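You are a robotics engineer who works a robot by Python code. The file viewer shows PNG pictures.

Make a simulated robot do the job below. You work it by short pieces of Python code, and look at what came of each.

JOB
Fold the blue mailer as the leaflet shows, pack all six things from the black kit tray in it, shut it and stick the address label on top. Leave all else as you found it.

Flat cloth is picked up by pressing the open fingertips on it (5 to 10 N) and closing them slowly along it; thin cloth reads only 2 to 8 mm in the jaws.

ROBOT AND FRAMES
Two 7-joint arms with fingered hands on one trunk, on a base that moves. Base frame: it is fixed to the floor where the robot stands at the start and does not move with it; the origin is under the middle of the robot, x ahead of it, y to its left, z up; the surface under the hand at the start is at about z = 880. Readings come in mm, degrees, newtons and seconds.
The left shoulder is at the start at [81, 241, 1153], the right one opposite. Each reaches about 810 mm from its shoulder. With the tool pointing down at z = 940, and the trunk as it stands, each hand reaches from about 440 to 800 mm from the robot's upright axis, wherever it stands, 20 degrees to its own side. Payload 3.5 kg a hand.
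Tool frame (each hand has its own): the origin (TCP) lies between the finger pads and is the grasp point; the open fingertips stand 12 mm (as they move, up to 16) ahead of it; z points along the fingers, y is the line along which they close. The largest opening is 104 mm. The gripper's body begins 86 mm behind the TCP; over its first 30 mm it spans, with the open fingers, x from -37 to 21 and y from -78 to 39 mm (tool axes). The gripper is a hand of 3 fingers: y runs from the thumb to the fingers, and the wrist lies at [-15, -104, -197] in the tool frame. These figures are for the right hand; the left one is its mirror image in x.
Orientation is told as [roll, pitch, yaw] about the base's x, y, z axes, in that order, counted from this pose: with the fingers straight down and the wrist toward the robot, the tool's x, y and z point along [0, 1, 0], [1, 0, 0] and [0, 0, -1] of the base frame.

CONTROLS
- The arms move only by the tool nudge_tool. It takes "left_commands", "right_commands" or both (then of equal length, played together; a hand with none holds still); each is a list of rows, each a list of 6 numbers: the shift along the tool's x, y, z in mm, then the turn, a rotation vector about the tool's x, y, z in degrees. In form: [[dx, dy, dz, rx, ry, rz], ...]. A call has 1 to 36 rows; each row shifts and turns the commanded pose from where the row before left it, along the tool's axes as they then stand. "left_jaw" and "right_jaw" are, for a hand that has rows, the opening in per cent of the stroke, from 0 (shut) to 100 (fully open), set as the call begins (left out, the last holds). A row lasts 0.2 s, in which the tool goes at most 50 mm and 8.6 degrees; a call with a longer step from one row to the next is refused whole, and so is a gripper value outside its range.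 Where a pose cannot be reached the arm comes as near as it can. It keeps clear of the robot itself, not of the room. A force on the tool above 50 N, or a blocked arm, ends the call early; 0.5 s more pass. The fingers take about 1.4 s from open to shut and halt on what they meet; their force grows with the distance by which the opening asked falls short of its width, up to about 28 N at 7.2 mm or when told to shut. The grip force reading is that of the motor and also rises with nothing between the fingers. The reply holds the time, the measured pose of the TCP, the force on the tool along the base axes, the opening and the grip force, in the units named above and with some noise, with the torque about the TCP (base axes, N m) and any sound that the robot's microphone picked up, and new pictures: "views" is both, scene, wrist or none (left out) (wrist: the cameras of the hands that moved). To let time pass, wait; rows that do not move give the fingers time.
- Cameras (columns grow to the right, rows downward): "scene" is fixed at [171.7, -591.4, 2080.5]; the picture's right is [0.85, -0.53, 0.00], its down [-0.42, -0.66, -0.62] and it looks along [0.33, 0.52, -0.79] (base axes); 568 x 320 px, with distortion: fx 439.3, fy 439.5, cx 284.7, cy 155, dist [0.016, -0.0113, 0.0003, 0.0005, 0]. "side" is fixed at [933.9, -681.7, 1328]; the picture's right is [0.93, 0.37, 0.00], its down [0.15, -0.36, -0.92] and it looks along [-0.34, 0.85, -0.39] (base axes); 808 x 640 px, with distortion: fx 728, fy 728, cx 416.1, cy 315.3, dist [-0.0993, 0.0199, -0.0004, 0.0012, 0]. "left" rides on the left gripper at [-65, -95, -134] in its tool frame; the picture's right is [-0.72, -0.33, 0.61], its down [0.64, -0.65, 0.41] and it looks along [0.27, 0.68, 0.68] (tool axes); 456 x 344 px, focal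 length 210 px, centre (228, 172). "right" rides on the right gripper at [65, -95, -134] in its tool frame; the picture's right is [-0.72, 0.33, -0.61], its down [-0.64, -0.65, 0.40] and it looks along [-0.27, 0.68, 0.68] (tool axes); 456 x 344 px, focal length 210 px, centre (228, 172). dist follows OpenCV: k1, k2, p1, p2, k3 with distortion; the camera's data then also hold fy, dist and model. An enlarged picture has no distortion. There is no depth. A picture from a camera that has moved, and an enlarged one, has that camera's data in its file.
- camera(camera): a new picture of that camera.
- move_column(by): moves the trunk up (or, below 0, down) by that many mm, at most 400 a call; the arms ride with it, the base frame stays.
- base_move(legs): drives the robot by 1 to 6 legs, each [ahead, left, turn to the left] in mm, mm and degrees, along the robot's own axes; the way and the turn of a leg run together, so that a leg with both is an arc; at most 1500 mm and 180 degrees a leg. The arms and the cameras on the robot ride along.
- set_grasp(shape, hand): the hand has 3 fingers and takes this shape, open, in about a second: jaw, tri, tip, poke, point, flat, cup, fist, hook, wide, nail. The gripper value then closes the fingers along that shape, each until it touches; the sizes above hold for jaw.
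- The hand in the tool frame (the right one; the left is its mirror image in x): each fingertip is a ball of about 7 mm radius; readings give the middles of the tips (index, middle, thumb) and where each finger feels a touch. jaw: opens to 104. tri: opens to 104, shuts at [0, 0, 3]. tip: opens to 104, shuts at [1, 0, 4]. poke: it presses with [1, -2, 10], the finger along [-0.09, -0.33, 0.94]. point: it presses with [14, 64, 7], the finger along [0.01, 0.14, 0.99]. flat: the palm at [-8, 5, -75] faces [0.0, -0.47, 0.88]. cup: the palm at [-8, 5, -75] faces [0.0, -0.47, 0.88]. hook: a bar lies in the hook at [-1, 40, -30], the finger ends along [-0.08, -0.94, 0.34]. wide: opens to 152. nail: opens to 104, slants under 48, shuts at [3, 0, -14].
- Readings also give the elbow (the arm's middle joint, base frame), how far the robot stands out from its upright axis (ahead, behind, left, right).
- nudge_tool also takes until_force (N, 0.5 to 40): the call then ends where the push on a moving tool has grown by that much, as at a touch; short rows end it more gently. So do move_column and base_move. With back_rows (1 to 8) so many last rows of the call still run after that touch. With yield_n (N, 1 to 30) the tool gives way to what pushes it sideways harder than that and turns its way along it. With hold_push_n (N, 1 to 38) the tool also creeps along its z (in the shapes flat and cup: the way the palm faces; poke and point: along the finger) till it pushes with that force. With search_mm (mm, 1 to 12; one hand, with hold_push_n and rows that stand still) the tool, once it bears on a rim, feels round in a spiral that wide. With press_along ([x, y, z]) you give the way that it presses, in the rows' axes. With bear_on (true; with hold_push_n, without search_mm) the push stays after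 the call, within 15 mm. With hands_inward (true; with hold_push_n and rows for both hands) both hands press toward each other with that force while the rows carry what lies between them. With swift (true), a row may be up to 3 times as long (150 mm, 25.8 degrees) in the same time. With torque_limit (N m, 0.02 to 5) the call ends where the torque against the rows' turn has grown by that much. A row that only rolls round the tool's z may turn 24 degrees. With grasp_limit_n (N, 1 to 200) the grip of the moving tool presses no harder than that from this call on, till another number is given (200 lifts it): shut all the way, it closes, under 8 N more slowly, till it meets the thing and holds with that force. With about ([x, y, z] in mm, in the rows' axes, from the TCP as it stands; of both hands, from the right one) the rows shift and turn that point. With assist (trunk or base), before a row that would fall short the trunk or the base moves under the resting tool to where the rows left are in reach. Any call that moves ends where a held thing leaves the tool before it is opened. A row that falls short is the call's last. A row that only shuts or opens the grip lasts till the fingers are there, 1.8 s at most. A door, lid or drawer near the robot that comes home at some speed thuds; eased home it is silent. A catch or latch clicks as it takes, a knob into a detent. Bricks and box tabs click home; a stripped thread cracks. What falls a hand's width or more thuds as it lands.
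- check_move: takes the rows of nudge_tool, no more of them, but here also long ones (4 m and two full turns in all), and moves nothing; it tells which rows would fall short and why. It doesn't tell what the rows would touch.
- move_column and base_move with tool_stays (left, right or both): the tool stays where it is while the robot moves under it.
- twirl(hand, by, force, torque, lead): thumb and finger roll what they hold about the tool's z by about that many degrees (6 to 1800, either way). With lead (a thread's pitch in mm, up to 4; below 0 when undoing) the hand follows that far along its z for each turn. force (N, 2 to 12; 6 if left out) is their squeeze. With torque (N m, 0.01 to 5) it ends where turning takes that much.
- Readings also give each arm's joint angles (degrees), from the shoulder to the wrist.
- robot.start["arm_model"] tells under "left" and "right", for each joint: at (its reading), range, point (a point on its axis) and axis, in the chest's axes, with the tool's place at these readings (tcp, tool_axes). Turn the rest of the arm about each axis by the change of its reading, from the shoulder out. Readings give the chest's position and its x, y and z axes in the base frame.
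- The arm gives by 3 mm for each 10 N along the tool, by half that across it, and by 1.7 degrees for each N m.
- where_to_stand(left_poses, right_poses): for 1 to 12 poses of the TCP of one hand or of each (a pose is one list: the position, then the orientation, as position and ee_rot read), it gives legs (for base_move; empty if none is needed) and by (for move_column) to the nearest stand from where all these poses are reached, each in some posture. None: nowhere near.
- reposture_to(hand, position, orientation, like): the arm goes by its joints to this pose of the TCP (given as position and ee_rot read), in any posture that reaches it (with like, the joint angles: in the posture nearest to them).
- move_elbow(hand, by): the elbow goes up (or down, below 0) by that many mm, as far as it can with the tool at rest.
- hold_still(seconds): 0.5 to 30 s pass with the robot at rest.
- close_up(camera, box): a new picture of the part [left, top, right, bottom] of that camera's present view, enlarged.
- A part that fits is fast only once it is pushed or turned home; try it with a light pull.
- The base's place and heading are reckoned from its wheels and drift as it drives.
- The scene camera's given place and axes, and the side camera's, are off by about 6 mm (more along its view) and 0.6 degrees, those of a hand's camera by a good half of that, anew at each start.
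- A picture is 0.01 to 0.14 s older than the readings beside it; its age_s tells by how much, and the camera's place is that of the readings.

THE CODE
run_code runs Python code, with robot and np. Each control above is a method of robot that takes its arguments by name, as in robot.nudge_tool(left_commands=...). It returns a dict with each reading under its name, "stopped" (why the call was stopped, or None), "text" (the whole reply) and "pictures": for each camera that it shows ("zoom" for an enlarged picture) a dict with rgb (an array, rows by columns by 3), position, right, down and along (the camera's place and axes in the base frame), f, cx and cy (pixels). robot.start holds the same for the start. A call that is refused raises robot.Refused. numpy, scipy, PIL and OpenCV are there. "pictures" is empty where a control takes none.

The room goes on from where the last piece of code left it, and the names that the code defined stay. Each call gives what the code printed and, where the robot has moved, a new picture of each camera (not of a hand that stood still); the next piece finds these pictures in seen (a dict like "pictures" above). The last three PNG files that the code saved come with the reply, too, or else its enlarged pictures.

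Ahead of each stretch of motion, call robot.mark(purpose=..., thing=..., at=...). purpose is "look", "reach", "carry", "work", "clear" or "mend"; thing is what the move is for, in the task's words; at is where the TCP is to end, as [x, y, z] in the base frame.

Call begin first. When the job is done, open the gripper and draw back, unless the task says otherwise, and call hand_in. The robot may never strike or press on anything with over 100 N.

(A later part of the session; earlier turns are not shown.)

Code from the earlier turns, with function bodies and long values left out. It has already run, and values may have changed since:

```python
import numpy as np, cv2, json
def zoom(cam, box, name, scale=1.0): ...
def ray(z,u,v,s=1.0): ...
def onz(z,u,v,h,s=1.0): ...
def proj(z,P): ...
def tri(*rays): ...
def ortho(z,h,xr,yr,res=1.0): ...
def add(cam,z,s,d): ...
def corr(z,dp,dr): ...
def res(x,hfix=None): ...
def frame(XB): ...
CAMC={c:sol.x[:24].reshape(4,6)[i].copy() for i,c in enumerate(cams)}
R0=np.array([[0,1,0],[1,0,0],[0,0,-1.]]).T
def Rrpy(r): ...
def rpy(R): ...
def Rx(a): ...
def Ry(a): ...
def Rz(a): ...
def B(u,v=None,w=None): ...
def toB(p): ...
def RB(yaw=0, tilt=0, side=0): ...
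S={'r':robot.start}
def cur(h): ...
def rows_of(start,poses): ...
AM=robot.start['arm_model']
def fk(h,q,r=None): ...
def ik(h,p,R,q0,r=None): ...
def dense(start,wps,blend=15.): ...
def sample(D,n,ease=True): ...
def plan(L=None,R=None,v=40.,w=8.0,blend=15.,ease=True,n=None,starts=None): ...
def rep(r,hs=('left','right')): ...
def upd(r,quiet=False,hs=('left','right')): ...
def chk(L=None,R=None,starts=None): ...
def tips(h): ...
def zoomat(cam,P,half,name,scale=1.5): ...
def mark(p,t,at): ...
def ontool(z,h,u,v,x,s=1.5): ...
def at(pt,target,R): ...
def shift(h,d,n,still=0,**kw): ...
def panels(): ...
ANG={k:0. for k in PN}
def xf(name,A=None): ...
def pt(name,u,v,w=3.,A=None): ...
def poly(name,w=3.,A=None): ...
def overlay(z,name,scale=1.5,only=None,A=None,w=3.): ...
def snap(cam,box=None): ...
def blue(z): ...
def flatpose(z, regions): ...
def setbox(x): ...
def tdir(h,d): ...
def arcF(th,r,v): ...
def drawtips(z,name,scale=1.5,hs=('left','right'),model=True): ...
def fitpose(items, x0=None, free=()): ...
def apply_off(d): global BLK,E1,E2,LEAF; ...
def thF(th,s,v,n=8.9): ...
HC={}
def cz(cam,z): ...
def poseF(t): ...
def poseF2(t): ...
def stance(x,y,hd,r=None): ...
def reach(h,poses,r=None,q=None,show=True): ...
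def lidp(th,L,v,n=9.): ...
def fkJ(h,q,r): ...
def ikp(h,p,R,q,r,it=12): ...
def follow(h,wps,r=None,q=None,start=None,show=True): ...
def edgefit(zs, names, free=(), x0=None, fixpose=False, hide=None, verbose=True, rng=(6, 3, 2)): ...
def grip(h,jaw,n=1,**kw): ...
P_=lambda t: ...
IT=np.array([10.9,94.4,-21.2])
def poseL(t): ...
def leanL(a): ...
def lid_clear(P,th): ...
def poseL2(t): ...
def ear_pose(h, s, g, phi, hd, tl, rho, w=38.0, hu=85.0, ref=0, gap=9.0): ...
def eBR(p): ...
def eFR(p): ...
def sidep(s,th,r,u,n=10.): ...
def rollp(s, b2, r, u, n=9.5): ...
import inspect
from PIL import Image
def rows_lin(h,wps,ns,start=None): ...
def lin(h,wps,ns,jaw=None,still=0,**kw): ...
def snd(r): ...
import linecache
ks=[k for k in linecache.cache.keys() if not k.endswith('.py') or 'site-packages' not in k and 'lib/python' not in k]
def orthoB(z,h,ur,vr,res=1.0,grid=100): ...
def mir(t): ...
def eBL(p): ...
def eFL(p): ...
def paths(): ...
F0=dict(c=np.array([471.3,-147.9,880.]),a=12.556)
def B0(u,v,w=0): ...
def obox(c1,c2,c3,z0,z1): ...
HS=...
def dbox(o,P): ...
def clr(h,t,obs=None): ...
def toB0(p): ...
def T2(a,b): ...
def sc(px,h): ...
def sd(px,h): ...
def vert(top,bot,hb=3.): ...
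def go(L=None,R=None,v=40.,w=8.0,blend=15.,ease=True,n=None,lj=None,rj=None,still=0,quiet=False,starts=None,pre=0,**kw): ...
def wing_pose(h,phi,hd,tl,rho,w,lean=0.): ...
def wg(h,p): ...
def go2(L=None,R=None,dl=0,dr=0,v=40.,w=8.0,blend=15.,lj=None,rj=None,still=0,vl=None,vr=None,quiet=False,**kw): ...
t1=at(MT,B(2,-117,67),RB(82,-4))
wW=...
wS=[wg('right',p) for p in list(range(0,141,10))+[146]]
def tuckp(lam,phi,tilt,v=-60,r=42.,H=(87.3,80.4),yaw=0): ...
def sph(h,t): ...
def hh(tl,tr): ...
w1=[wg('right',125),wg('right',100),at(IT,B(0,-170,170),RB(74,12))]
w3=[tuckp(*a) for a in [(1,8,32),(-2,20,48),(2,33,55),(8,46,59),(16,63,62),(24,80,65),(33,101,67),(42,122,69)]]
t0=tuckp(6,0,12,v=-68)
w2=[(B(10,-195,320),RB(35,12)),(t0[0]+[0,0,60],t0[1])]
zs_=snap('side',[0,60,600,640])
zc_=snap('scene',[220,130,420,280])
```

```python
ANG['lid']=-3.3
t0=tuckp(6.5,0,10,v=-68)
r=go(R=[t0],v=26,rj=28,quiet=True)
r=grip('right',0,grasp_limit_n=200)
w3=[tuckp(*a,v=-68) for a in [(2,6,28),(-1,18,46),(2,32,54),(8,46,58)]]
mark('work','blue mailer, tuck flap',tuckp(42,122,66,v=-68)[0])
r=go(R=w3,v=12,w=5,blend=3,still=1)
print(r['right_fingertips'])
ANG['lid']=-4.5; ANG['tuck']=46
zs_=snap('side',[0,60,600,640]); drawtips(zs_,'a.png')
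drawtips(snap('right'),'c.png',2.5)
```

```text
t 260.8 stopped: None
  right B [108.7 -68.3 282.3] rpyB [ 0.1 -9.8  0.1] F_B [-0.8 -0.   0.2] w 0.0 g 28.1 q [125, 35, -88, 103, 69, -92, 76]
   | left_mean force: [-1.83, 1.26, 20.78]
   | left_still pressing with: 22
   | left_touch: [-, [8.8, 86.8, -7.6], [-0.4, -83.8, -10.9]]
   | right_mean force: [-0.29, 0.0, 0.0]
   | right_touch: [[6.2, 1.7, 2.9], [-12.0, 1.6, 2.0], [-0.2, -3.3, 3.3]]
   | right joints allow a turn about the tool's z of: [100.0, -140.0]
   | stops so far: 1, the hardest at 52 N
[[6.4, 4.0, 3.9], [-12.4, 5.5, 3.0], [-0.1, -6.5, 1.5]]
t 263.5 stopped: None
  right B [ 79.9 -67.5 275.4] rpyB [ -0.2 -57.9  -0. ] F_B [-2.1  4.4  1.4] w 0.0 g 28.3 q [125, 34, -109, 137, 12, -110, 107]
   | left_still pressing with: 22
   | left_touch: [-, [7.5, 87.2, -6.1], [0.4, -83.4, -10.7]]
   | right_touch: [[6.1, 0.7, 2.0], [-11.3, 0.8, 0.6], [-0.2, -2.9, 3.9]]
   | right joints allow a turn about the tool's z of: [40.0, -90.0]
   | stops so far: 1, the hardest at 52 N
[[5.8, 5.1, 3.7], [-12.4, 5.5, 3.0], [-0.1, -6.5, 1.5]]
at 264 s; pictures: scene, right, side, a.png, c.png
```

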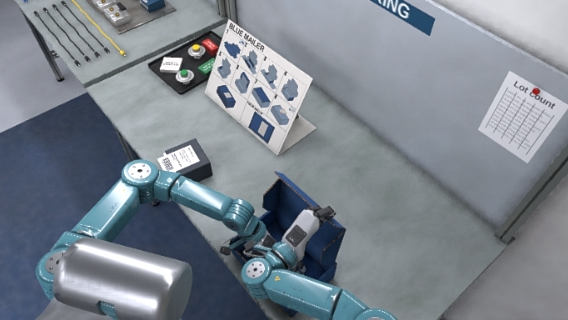

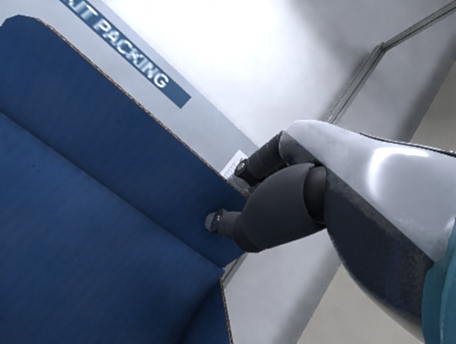

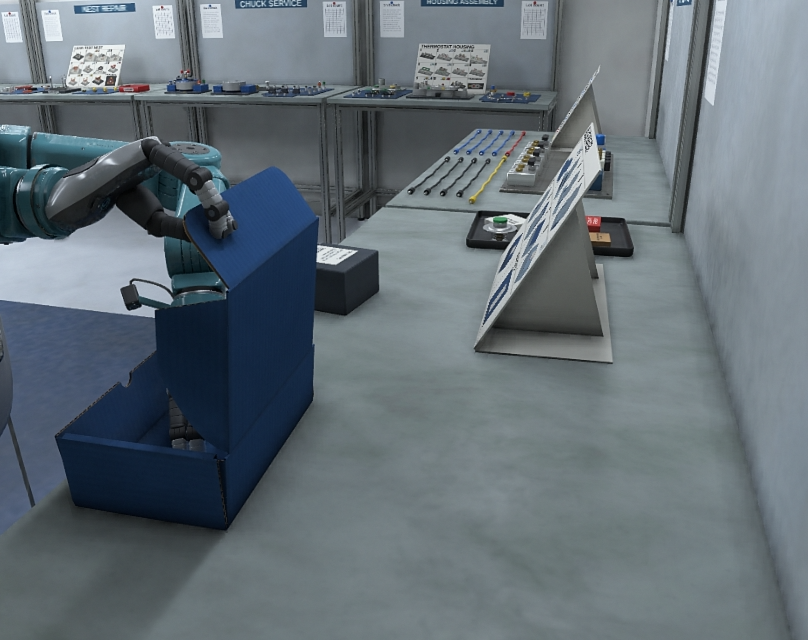

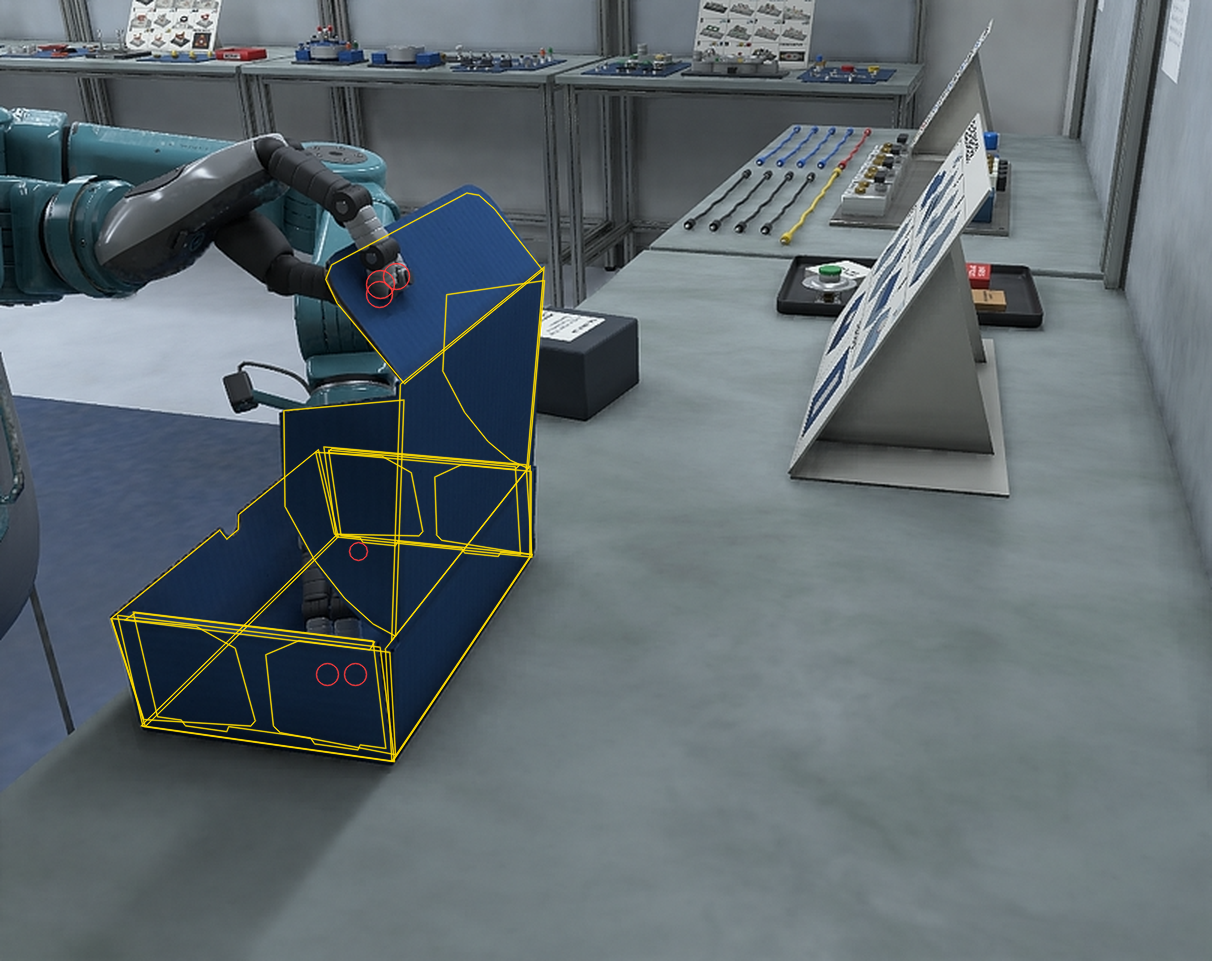

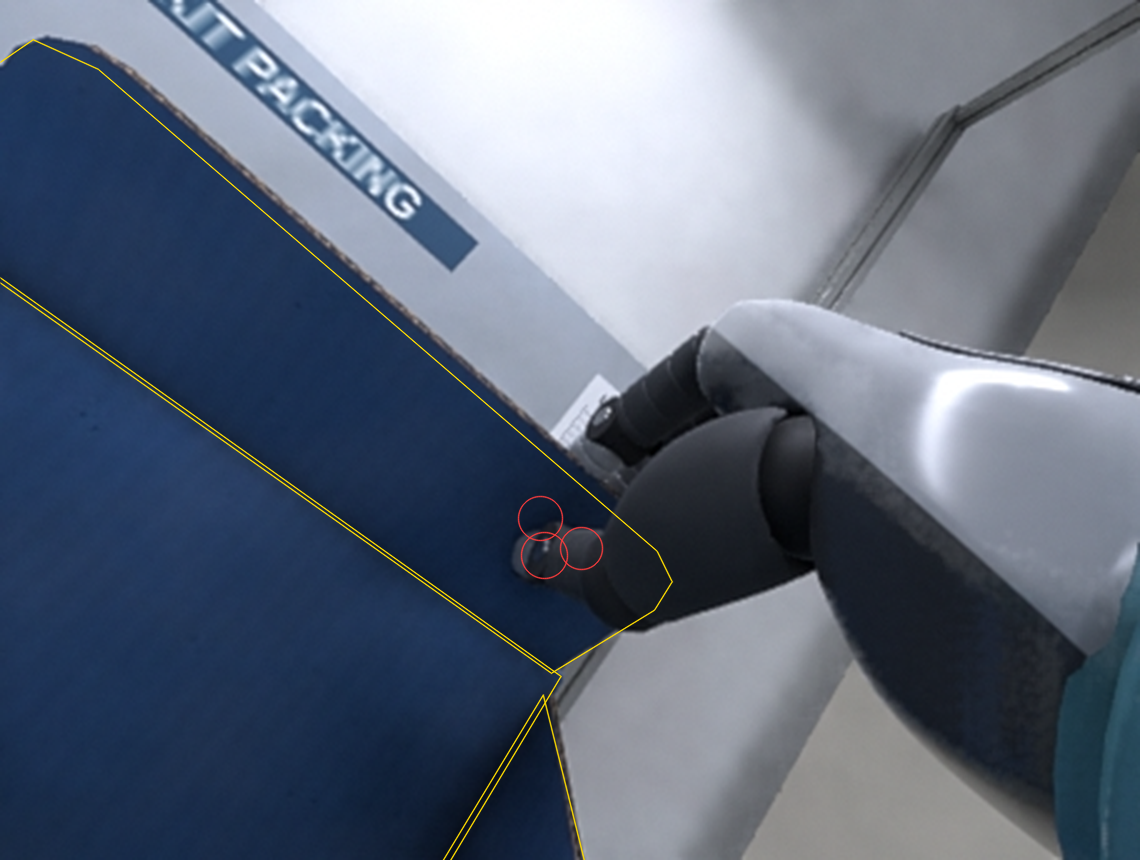

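```python
w3=[tuckp(*a,v=-68) for a in [(16,63,62),(24,80,65),(33,99,66),(42,117,67)]]
r=go(R=w3,v=16,w=5,blend=5,still=1)
ANG['lid']=-38.5; ANG['tuck']=117
zs_=snap('side',[0,60,600,640]); drawtips(zs_,'a.png')
drawtips(snap('right'),'c.png',2.5)
```

```text
t 265.8 stopped: None
  right B [151.2 -67.8 214.6] rpyB [  0.5 -68.3  -0.5] F_B [1.3 2.1 7.5] w 0.0 g 28.1 q [113, 32, -122, 121, -13, -104, 115]
   | left_still pressing with: 22
   | left_touch: [-, [7.4, 87.7, -7.2], [-1.0, -84.2, -11.5]]
   | right_touch: [[6.2, 1.4, 4.8], [-13.5, -0.2, 3.2], [-0.8, -3.2, 1.3]]
   | right joints allow a turn about the tool's z of: [20.0, -100.0]
   | stops so far: 1, the hardest at 52 N
at 266 s; pictures: scene, right, side, a.png, c.png
```

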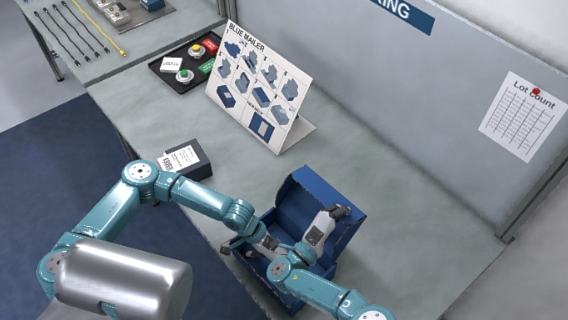

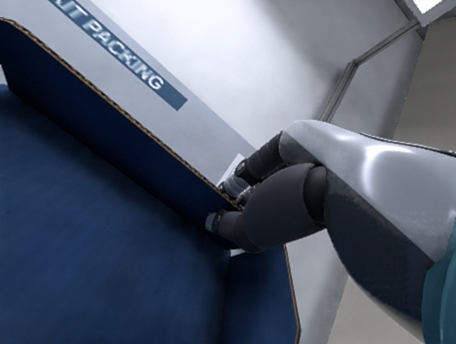

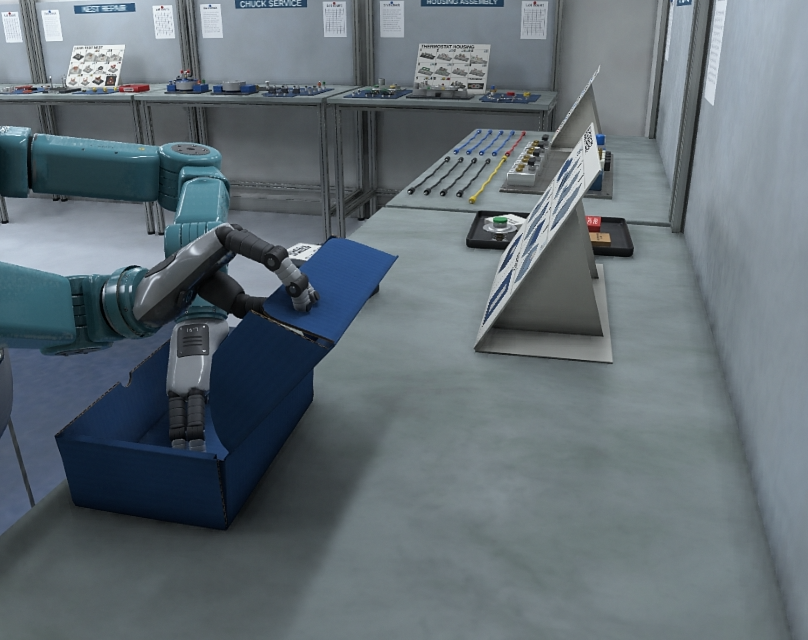

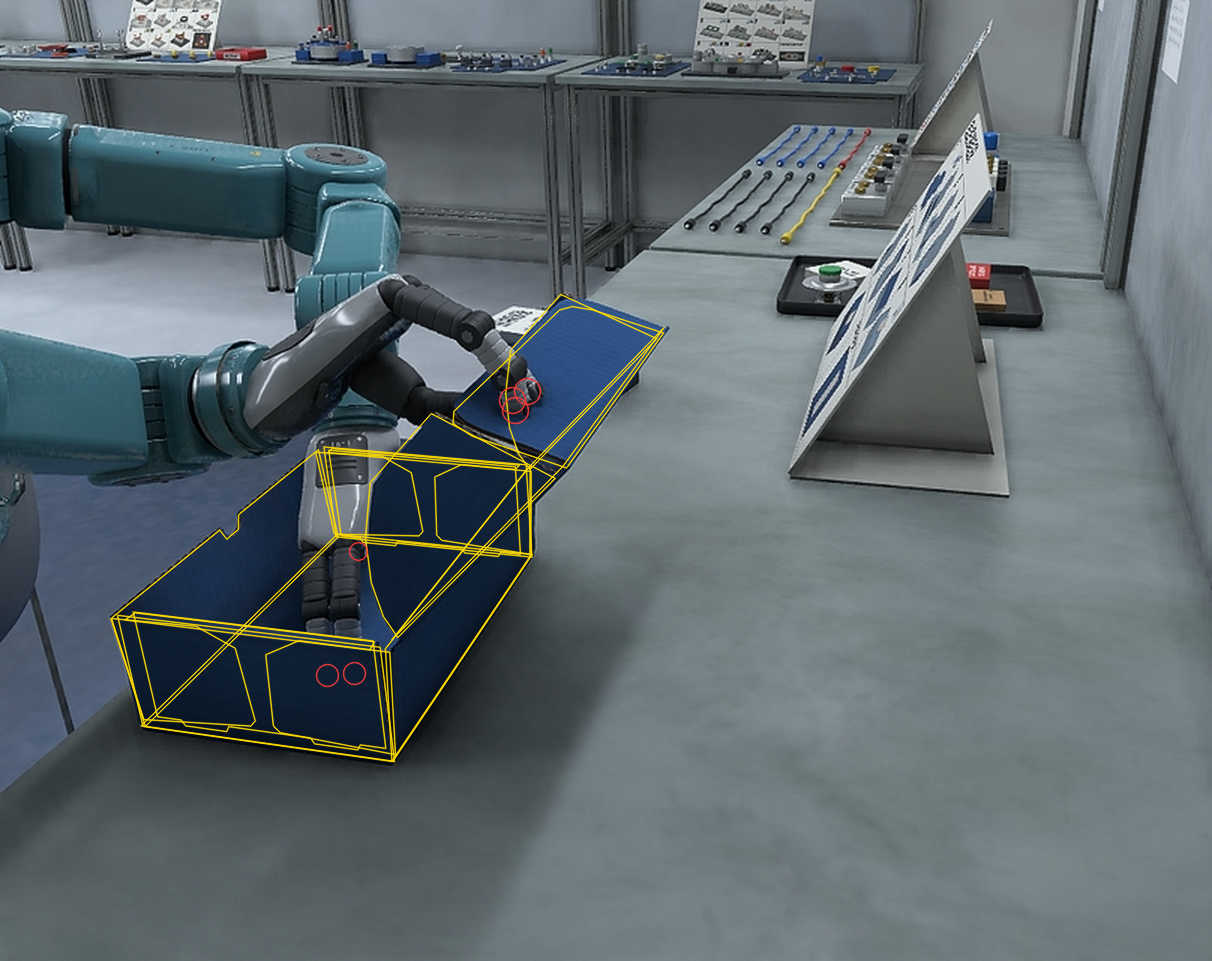

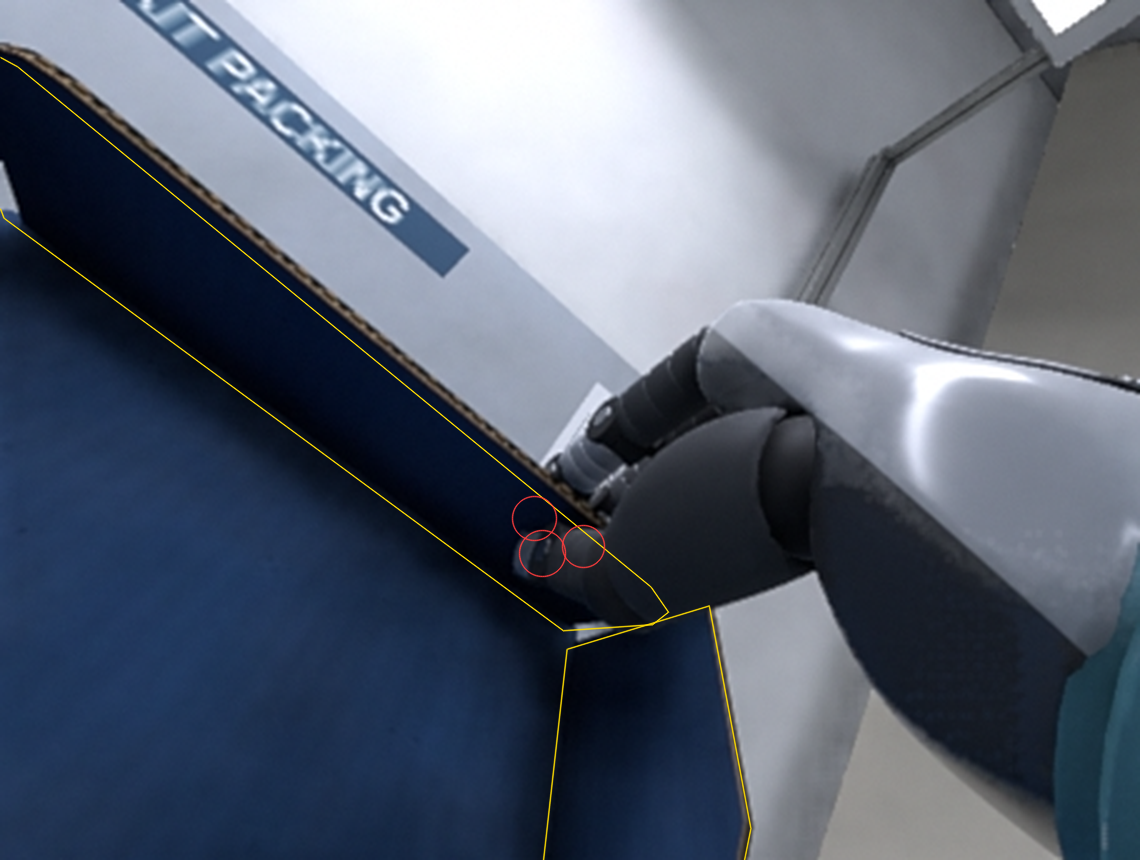

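```python
def R0F(yaw=0,tilt=0): return Rz(F0['a']+yaw)@Ry(-tilt)@R0
def stF(u,v,hd): p=B0(u,v); return stance(p[0],p[1],F0['a']+hd)
def inR(st,x,y,z,yaw=0,tilt=0):
    bx,by,bh=st['robot x, y, heading']; return (np.array([bx,by,0])+Rz(bh)@np.array([x,y,z],float),Rz(bh+yaw)@Ry(-tilt)@R0)
def trav(st,h): return inR(st,450,175,1035,-20,0) if h=='left' else inR(st,450,-160,1035,20,0)
print('now base in F0',toB0([*S['r']['robot x, y, heading'][:2],880]),S['r']['robot x, y, heading'][2]-F0['a'])
st=S['r']
wRel=[tuckp(26,80,58,v=-68)]; wRel.append((wRel[0][0]-wRel[0][1][:,2]*62,wRel[0][1]))
qR,e=follow('right',wRel+[trav(st,'right')]); qL,e=follow('left',[(B(-25,15,105),RB(-68,0)),trav(st,'left')])
print(np.round(toB(trav(st,'right')[0])),np.round(toB(trav(st,'left')[0])))
for T_ in [(-340,880,-3),(-320,880,-3)]:
    st=stF(*T_); print('T',T_)
    follow('right',[(B0(470,820,110),R0F(0,0)),(B0(470,820,19),R0F(0,0)),(B0(397,911,49),R0F(15,0)),(B0(268,821,49),R0F(10,0))],r=st,q=qR)
    follow('left',[(B0(280,932,100),R0F(-48,0)),(B0(280,932,16),R0F(-48,0)),(B0(386,816,16),R0F(2,0)),(B0(460,901,24),R0F(-5,0))],r=st,q=qL)
st=stF(-535,50,-3); print('P')
follow('right',[(B(-22,-70,120),RB(0,0)),(B(-22,-70,19),RB(0,0)),(B(22,-69,49),RB(0,0))],r=st,q=qR)
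follow('left',[(B(3,64,120),RB(0,0)),(B(3,64,16),RB(0,0))],r=st,q=qL)
```

```text
now base in F0 [-486.    -5.4    0. ] 8.944
   right [122, 35, -114, 130, 6, -102, 109] err 0.0 margin 12 elbowB [ -79. -347.  355.]
   right [134, 31, -116, 139, 19, -109, 115] err 0.0 margin 5 elbowB [ -98. -333.  410.]
   right [127, 55, -102, 132, 77, -68, 62] err 0.0 margin 1 elbowB [-133. -438.  354.]
   left [102, 22, -86, 103, 91, -58, 2] err 0.0 margin 41 elbowB [-173.  368.  278.]
   left [113, 59, -85, 133, 75, -76, 57] err 0.0 margin 11 elbowB [-315.  500.  311.]
[ -5. -95. 155.] [-68. 234. 155.]
T (-340, 880, -3)
   right [99, -21, -94, 2, 90, -45, 14] err 81.7 margin 0 elbowB [ 10. 695. 279.]
   right [88, -21, -106, 2, 95, -37, 14] err 97.5 margin 0 elbowB [ 10. 693. 244.]
   right [95, -23, -99, 3, 93, -46, 10] err 76.6 margin 0 elbowB [ -5. 740. 254.]
   right [111, 16, -110, 86, 67, -56, 68] err 6.6 margin 3 elbowB [  9. 560. 315.]
   left [101, 31, -86, 82, 86, -58, 7] err 0.0 margin 17 elbowB [   2. 1228.  276.]
   left [93, 30, -89, 81, 80, -49, 8] err 0.0 margin 53 elbowB [   1. 1226.  235.]
   left [94, -19, -91, 12, 61, -54, 47] err 13.7 margin 4 elbowB [ -6. 966. 238.]
   left [93, -18, -86, 2, 77, -40, 19] err 46.7 margin 0 elbowB [  19. 1036.  237.]
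T (-320, 880, -3)
   right [103, -11, -97, 15, 78, -52, 27] err 134.8 margin 9 elbowB [  6. 761. 268.]
   right [95, -11, -101, 15, 75, -44, 27] err 145.6 margin 12 elbowB [  1. 762. 219.]
   right [97, -21, -92, 11, 79, -49, 19] err 113.4 margin 2 elbowB [ 10. 752. 255.]
   right [105, 20, -101, 91, 60, -63, 69] err 0.0 margin 12 elbowB [ 27. 544. 290.]
   left [101, 33, -87, 88, 84, -58, 12] err 0.0 margin 16 elbowB [  17. 1241.  277.]
   left [93, 33, -90, 87, 77, -50, 13] err 0.0 margin 56 elbowB [  16. 1239.  236.]
   left [94, -21, -89, 12, 59, -57, 47] err 1.0 margin 2 elbowB [ 14. 967. 239.]
   left [94, -18, -79, 6, 78, -42, 19] err 23.7 margin 4 elbowB [  40. 1038.  239.]
P
   right [120, 32, -103, 117, 67, -77, 89] err 0.0 margin 15 elbowB [-197. -353.  357.]
   right [107, 31, -108, 117, 50, -74, 95] err 0.0 margin 26 elbowB [-181. -349.  293.]
   right [109, 29, -106, 107, 57, -71, 86] err 0.0 margin 32 elbowB [-178. -340.  306.]
   left [111, 23, -93, 107, 63, -85, 87] err 0.0 margin 14 elbowB [-155.  354.  322.]
   left [100, 22, -100, 107, 49, -80, 93] err 0.0 margin 31 elbowB [-149.  350.  263.]
at 266 s; pictures: none, as the robot has not moved
```

```python
def P6(t): return [float(x) for x in t[0]]+[float(x) for x in rpy(t[1])]
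G={'white':(B0(280.6,932,16),R0F(-48.5)),'brown':(B0(470,820,19),R0F(0,5)),'gbox':(B0(386,816,16),R0F(2.5)),'yel':(B0(397,911,49),R0F(0)),'gth':(B0(268,821,49),R0F(0)),'red':(B0(460,901,24),R0F(-4.7,5))}
def up(t,d=90): return (t[0]+[0,0,d],t[1])
def wts(l,r_):
    o=robot.where_to_stand(left_poses=[P6(G[l]),P6(up(G[l]))],right_poses=[P6(G[r_]),P6(up(G[r_]))])
    bx,by,bh=S['r']['robot x, y, heading']; s=''
    legs=o.get('legs')
    if legs:
        for a,b,c in legs:
            p=np.array([bx,by,0])+Rz(bh)@np.array([a,b,0]); bx,by=p[:2]; bh+=c
        s=(np.round(toB0([bx,by,880])),round(bh-F0['a']))
    print(l,r_,o['text'],s)
wts('white','brown'); wts('yel','gbox'); wts('red','gth'); wts('gbox','gth'); wts('red','yel')
print(AM['right']['point'] if 'point' in AM['right'] else AM['right'].keys())
```

```text
white brown legs: [[450.0, 750.0, 0.0], [0.0, 0.0, 15.0]]
by: 100.0 (array([-158.,  805.,    0.]), 24)
yel gbox legs: [[375.0, 750.0, 0.0]]
by: 0.0 (array([-232.,  794.,    0.]), 9)
red gth legs: [[450.0, 675.0, 0.0], [0.0, 0.0, -15.0]]
by: 100.0 (array([-146.,  731.,    0.]), -6)
gbox gth legs: [[450.0, 675.0, 0.0], [0.0, 0.0, -15.0]]
by: 100.0 (array([-146.,  731.,    0.]), -6)
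red yel legs: [[375.0, 750.0, 0.0]]
by: 0.0 (array([-232.,  794.,    0.]), 9)
[[20.0, -173.5, 0.0], [20.0, -240.5, 0.0], [99.4, -280.3, 17.5], [292.9, -350.0, 72.9], [321.1, -274.7, 120.8], [324.5, -103.7, 202.1], [364.6, -103.7, 164.5]]
at 266 s; pictures: scene, side
```

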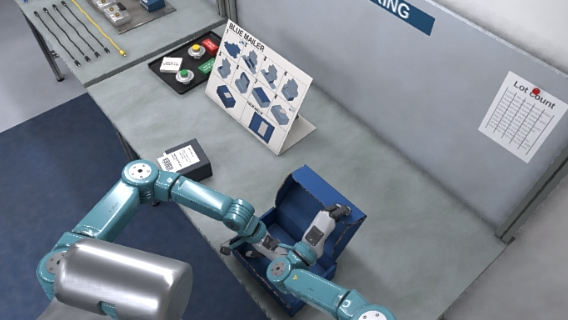

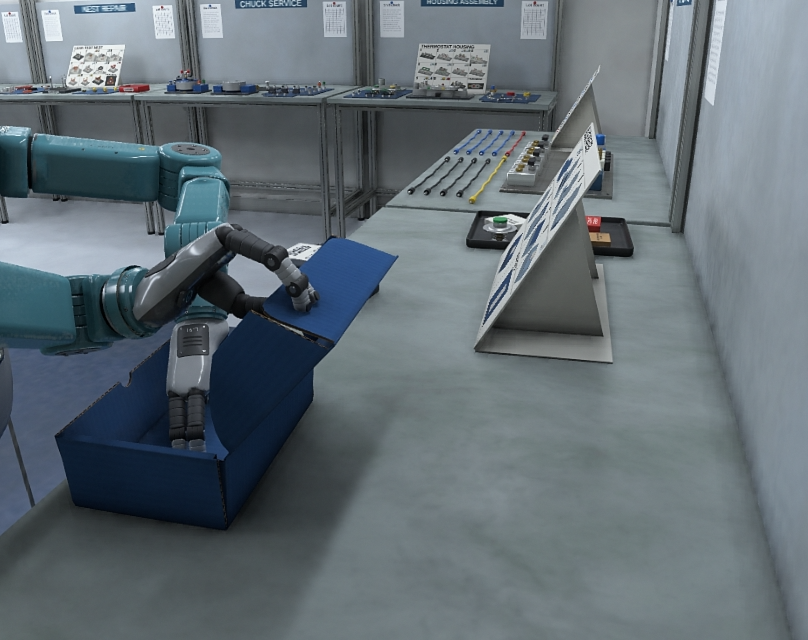

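```python
zs2=snap('side',[0,200,300,560]); Image.fromarray(zs2['rgb']).resize((int(zs2['rgb'].shape[1]*1.5),int(zs2['rgb'].shape[0]*1.5))).save('a.png')
zc2=snap('scene',[0,120,300,320]); 
bx,by,bh=S['r']['robot x, y, heading']
im=np.array(Image.fromarray(zc2['rgb']).resize((zc2['rgb'].shape[1]*2,zc2['rgb'].shape[0]*2),Image.LANCZOS))
for zz,rr,col in [(870,150,(255,0,0)),(870,200,(255,160,0)),(250,240,(0,255,0))]:
    a=np.radians(np.arange(0,361,5)); P=np.stack([bx+rr*np.cos(a),by+rr*np.sin(a),np.full(a.size,zz)],1)
    uv=(proj(zc2,P)+.5)*2-.5; cv2.polylines(im,[np.round(uv).astype(np.int32)],False,col,1,cv2.LINE_AA)
Image.fromarray(im).save('b.png')
im=np.array(Image.open('a.png'))
for zz,rr,col in [(870,150,(255,0,0)),(870,200,(255,160,0)),(950,150,(255,0,255)),(250,240,(0,255,0))]:
    a=np.radians(np.arange(-70,121,5)); P=np.stack([bx+rr*np.cos(a),by+rr*np.sin(a),np.full(a.size,zz)],1)
    uv=(proj(zs2,P)+.5)*1.5-.5; cv2.polylines(im,[np.round(uv).astype(np.int32)],False,col,1,cv2.LINE_AA)
Image.fromarray(im).save('a.png')
print(S['r']['stands out'], S['r']['chest position'])
```

```text
[625.0, 240.0, 383.0, 450.0] [56.9, -236.7, 1152.1]
at 266 s; pictures: b.png, a.png
```

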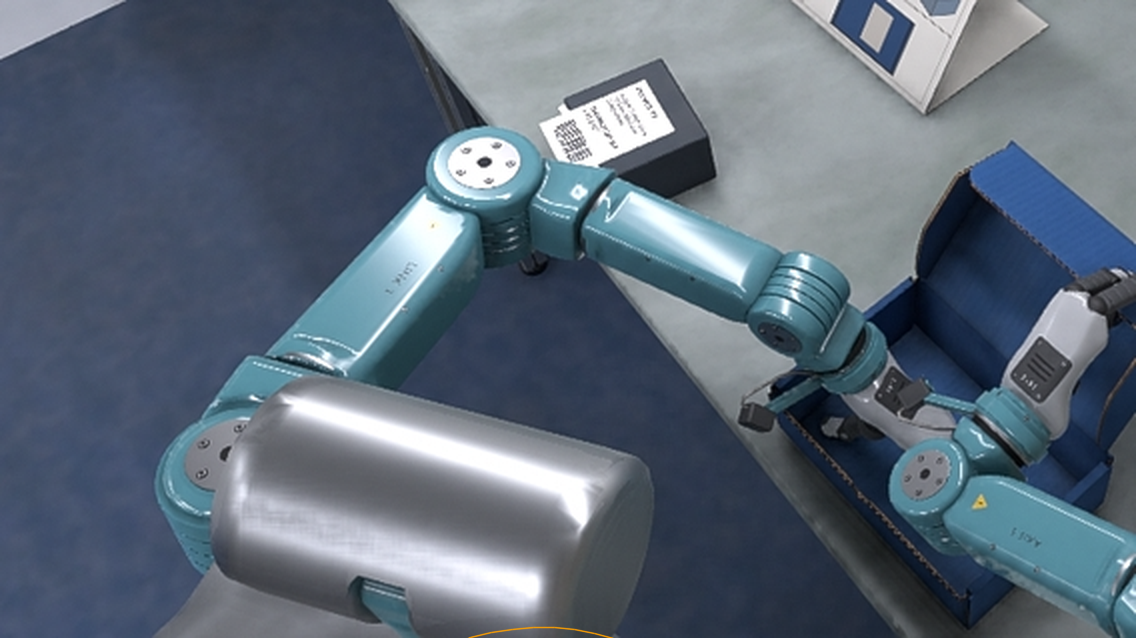

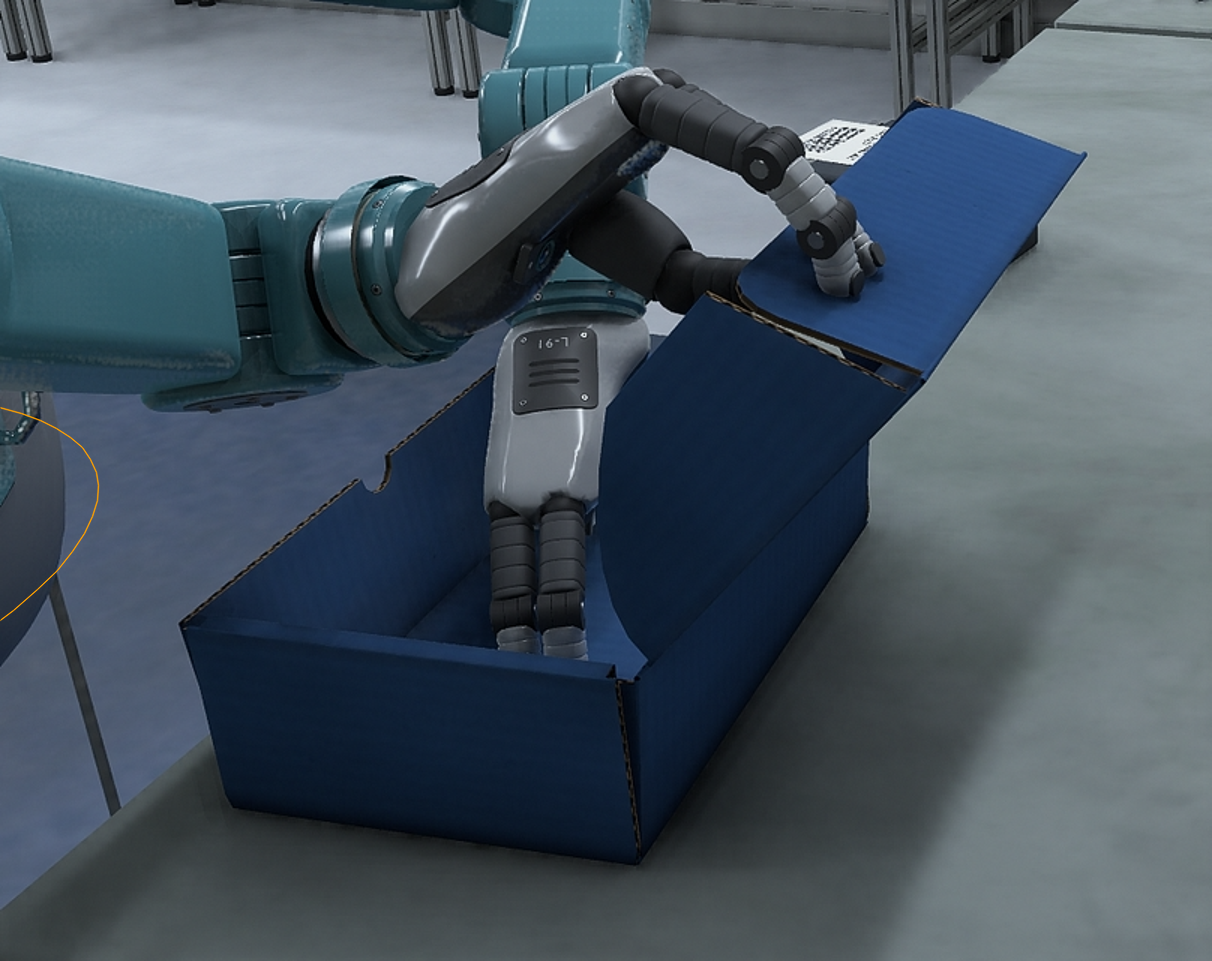

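```python
a=tuckp(27,82,58,v=-68); b=(a[0]-a[1][:,2]*55+[0,0,6],a[1]); c=(B(40,-95,345),RB(14,22))
follow('right',[a,b,c])
wL=[(B(-28,18,108),RB(-68,0)),(B(-45,215,140),RB(-42,0))]
follow('left',wL)
mark('clear','blue mailer, tuck flap',c[0])
r=go(R=[a],v=16,quiet=True)
r=go2(R=[b,c],L=wL,dr=1,dl=3,rj=55,lj=None,v=38,blend=15)
ANG['lid']=-22; ANG['tuck']=76
zs_=snap('side',[0,60,600,640]); drawtips(zs_,'a.png')
zc_=snap('scene',[200,130,420,320]); drawtips(zc_,'b.png',2)
```

```text
right [121, 35, -114, 130, 6, -102, 109] err 0.0 margin 12 elbowB [ -79. -347.  354.]
   right [132, 32, -115, 138, 17, -108, 113] err 0.0 margin 6 elbowB [ -95. -338.  402.]
   right [140, 49, -87, 122, 74, -84, 72] err 0.0 margin 5 elbowB [-147. -419.  411.]
   left [102, 23, -85, 104, 91, -58, 2] err 0.0 margin 40 elbowB [-175.  371.  280.]
   left [105, 57, -82, 119, 91, -63, 12] err 0.0 margin 25 elbowB [-302.  496.  290.]
t 272.3 stopped: None
  left B [-45.7 214.7 132.8] rpyB [  0.3   1.6 -41.8] F_B [-0.3  0.6  0.2] w 151.9 g 0.1 q [106, 56, -84, 120, 90, -63, 13]
  right B [ 42.1 -96.4 342.2] rpyB [ -0.1 -21.7  13.7] F_B [0.4 0.3 0.7] w 56.6 g 0.0 q [136, 48, -83, 123, 72, -87, 72]
   | left joints allow a turn about the tool's z of: [180.0, -180.0]
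   | right joints allow a turn about the tool's z of: [140.0, -210.0]
   | stops so far: 1, the hardest at 52 N
at 272 s; pictures: scene, right, left, side, a.png, b.png
```

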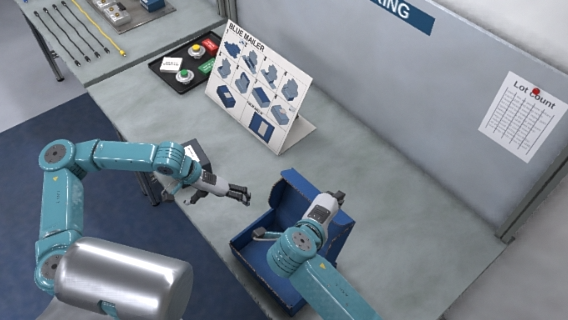

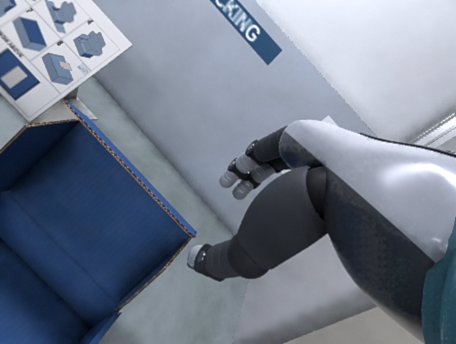

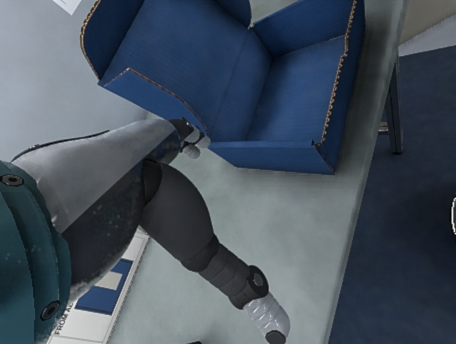

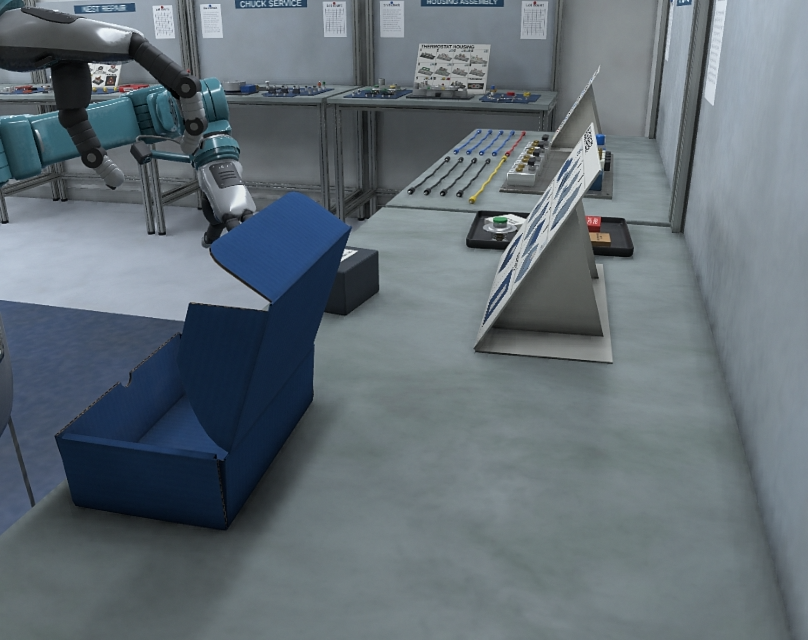

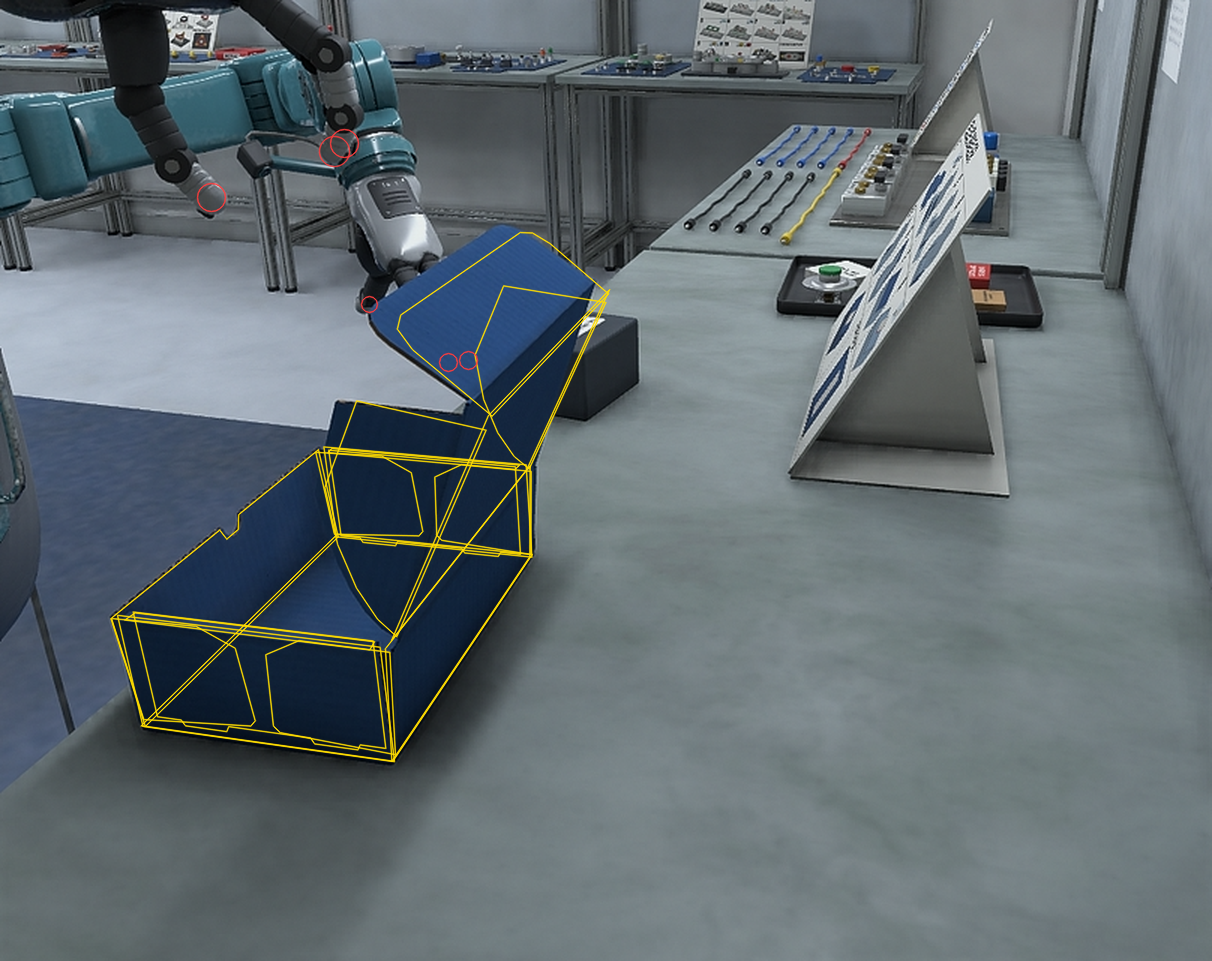

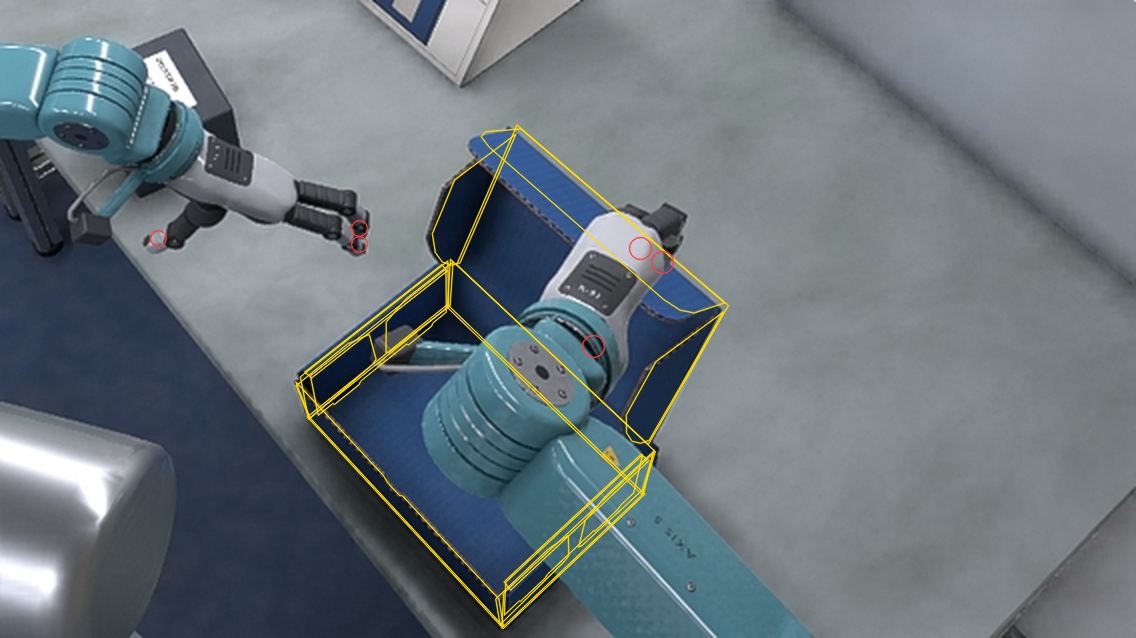

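```python
ANG['lid']=-17.5; ANG['tuck']=76
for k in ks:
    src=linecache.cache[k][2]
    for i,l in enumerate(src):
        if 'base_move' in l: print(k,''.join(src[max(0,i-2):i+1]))
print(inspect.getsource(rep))
print(CAMC,HC)
```

```text
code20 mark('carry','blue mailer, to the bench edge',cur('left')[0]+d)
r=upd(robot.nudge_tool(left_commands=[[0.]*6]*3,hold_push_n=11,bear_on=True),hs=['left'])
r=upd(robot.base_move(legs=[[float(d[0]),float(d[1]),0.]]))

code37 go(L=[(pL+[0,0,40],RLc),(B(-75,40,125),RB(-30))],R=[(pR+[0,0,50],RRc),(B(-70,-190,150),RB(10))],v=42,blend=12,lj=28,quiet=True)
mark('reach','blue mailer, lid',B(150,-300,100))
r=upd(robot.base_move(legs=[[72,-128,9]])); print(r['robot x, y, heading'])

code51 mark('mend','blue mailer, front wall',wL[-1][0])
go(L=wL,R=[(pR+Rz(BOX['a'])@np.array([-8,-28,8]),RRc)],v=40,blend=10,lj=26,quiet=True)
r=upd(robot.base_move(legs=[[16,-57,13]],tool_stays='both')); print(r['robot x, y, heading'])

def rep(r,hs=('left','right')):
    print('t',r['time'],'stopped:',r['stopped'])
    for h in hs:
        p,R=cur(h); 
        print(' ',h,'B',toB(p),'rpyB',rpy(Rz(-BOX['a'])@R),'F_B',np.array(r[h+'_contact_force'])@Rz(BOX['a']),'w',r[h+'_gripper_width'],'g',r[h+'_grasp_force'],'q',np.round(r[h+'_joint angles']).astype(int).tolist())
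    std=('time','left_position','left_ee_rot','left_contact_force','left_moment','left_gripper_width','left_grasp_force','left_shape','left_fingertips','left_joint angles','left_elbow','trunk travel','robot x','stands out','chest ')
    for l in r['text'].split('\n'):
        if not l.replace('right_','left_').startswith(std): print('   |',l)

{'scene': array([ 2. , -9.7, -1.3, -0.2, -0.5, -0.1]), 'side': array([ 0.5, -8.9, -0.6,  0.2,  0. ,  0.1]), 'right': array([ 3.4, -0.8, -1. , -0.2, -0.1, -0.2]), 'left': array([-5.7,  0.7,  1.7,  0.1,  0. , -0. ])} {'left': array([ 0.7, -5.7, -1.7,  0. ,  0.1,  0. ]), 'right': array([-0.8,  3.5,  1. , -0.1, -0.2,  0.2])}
at 272 s; pictures: none, as the robot has not moved
```

```python
def leg_to(u,v,hd):
    bx,by,bh=S['r']['robot x, y, heading']; p=B0(u,v); th=F0['a']+hd-bh
    d=(p-np.array([bx,by,880.]))@Rz(bh+th/2); k=1 if abs(th)<1e-3 else np.radians(th/2)/np.sin(np.radians(th/2))
    return [float(d[0]*k),float(d[1]*k),float(th)]
def drive(u,v,hd,**kw):
    lg=leg_to(u,v,hd); r=upd(robot.base_move(legs=[lg],**kw),quiet=True); bx,by,bh=r['robot x, y, heading']
    print('t',r['time'],'leg',np.round(lg),'->',np.round(toB0([bx,by,880])[:2]),round(bh-F0['a'],1),'stopped',r['stopped'],[l for l in r['text'].split('\n') if 'heard' in l]); return r
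mark('reach','nuts and washers box in the kit tray',B0(470,820,19))
r=drive(-297,930,15)
zs_=snap('side',[200,60,700,420]); drawtips(zs_,'a.png',model=False)
zc_=snap('scene',[0,0,260,170]); drawtips(zc_,'b.png',2,model=False)
zr_=snap('right'); drawtips(zr_,'c.png',2.5,model=False)
print(np.round(toB0(cur('right')[0])),np.round(toB0(cur('left')[0])))
```

```text
t 277.3 leg [379. 876.   6.] -> [-274.  929.] 13.7 stopped None []
[246. 884. 343.] [ 144. 1188.  132.]
at 277 s; pictures: scene, right, left, side, a.png, b.png, c.png
```

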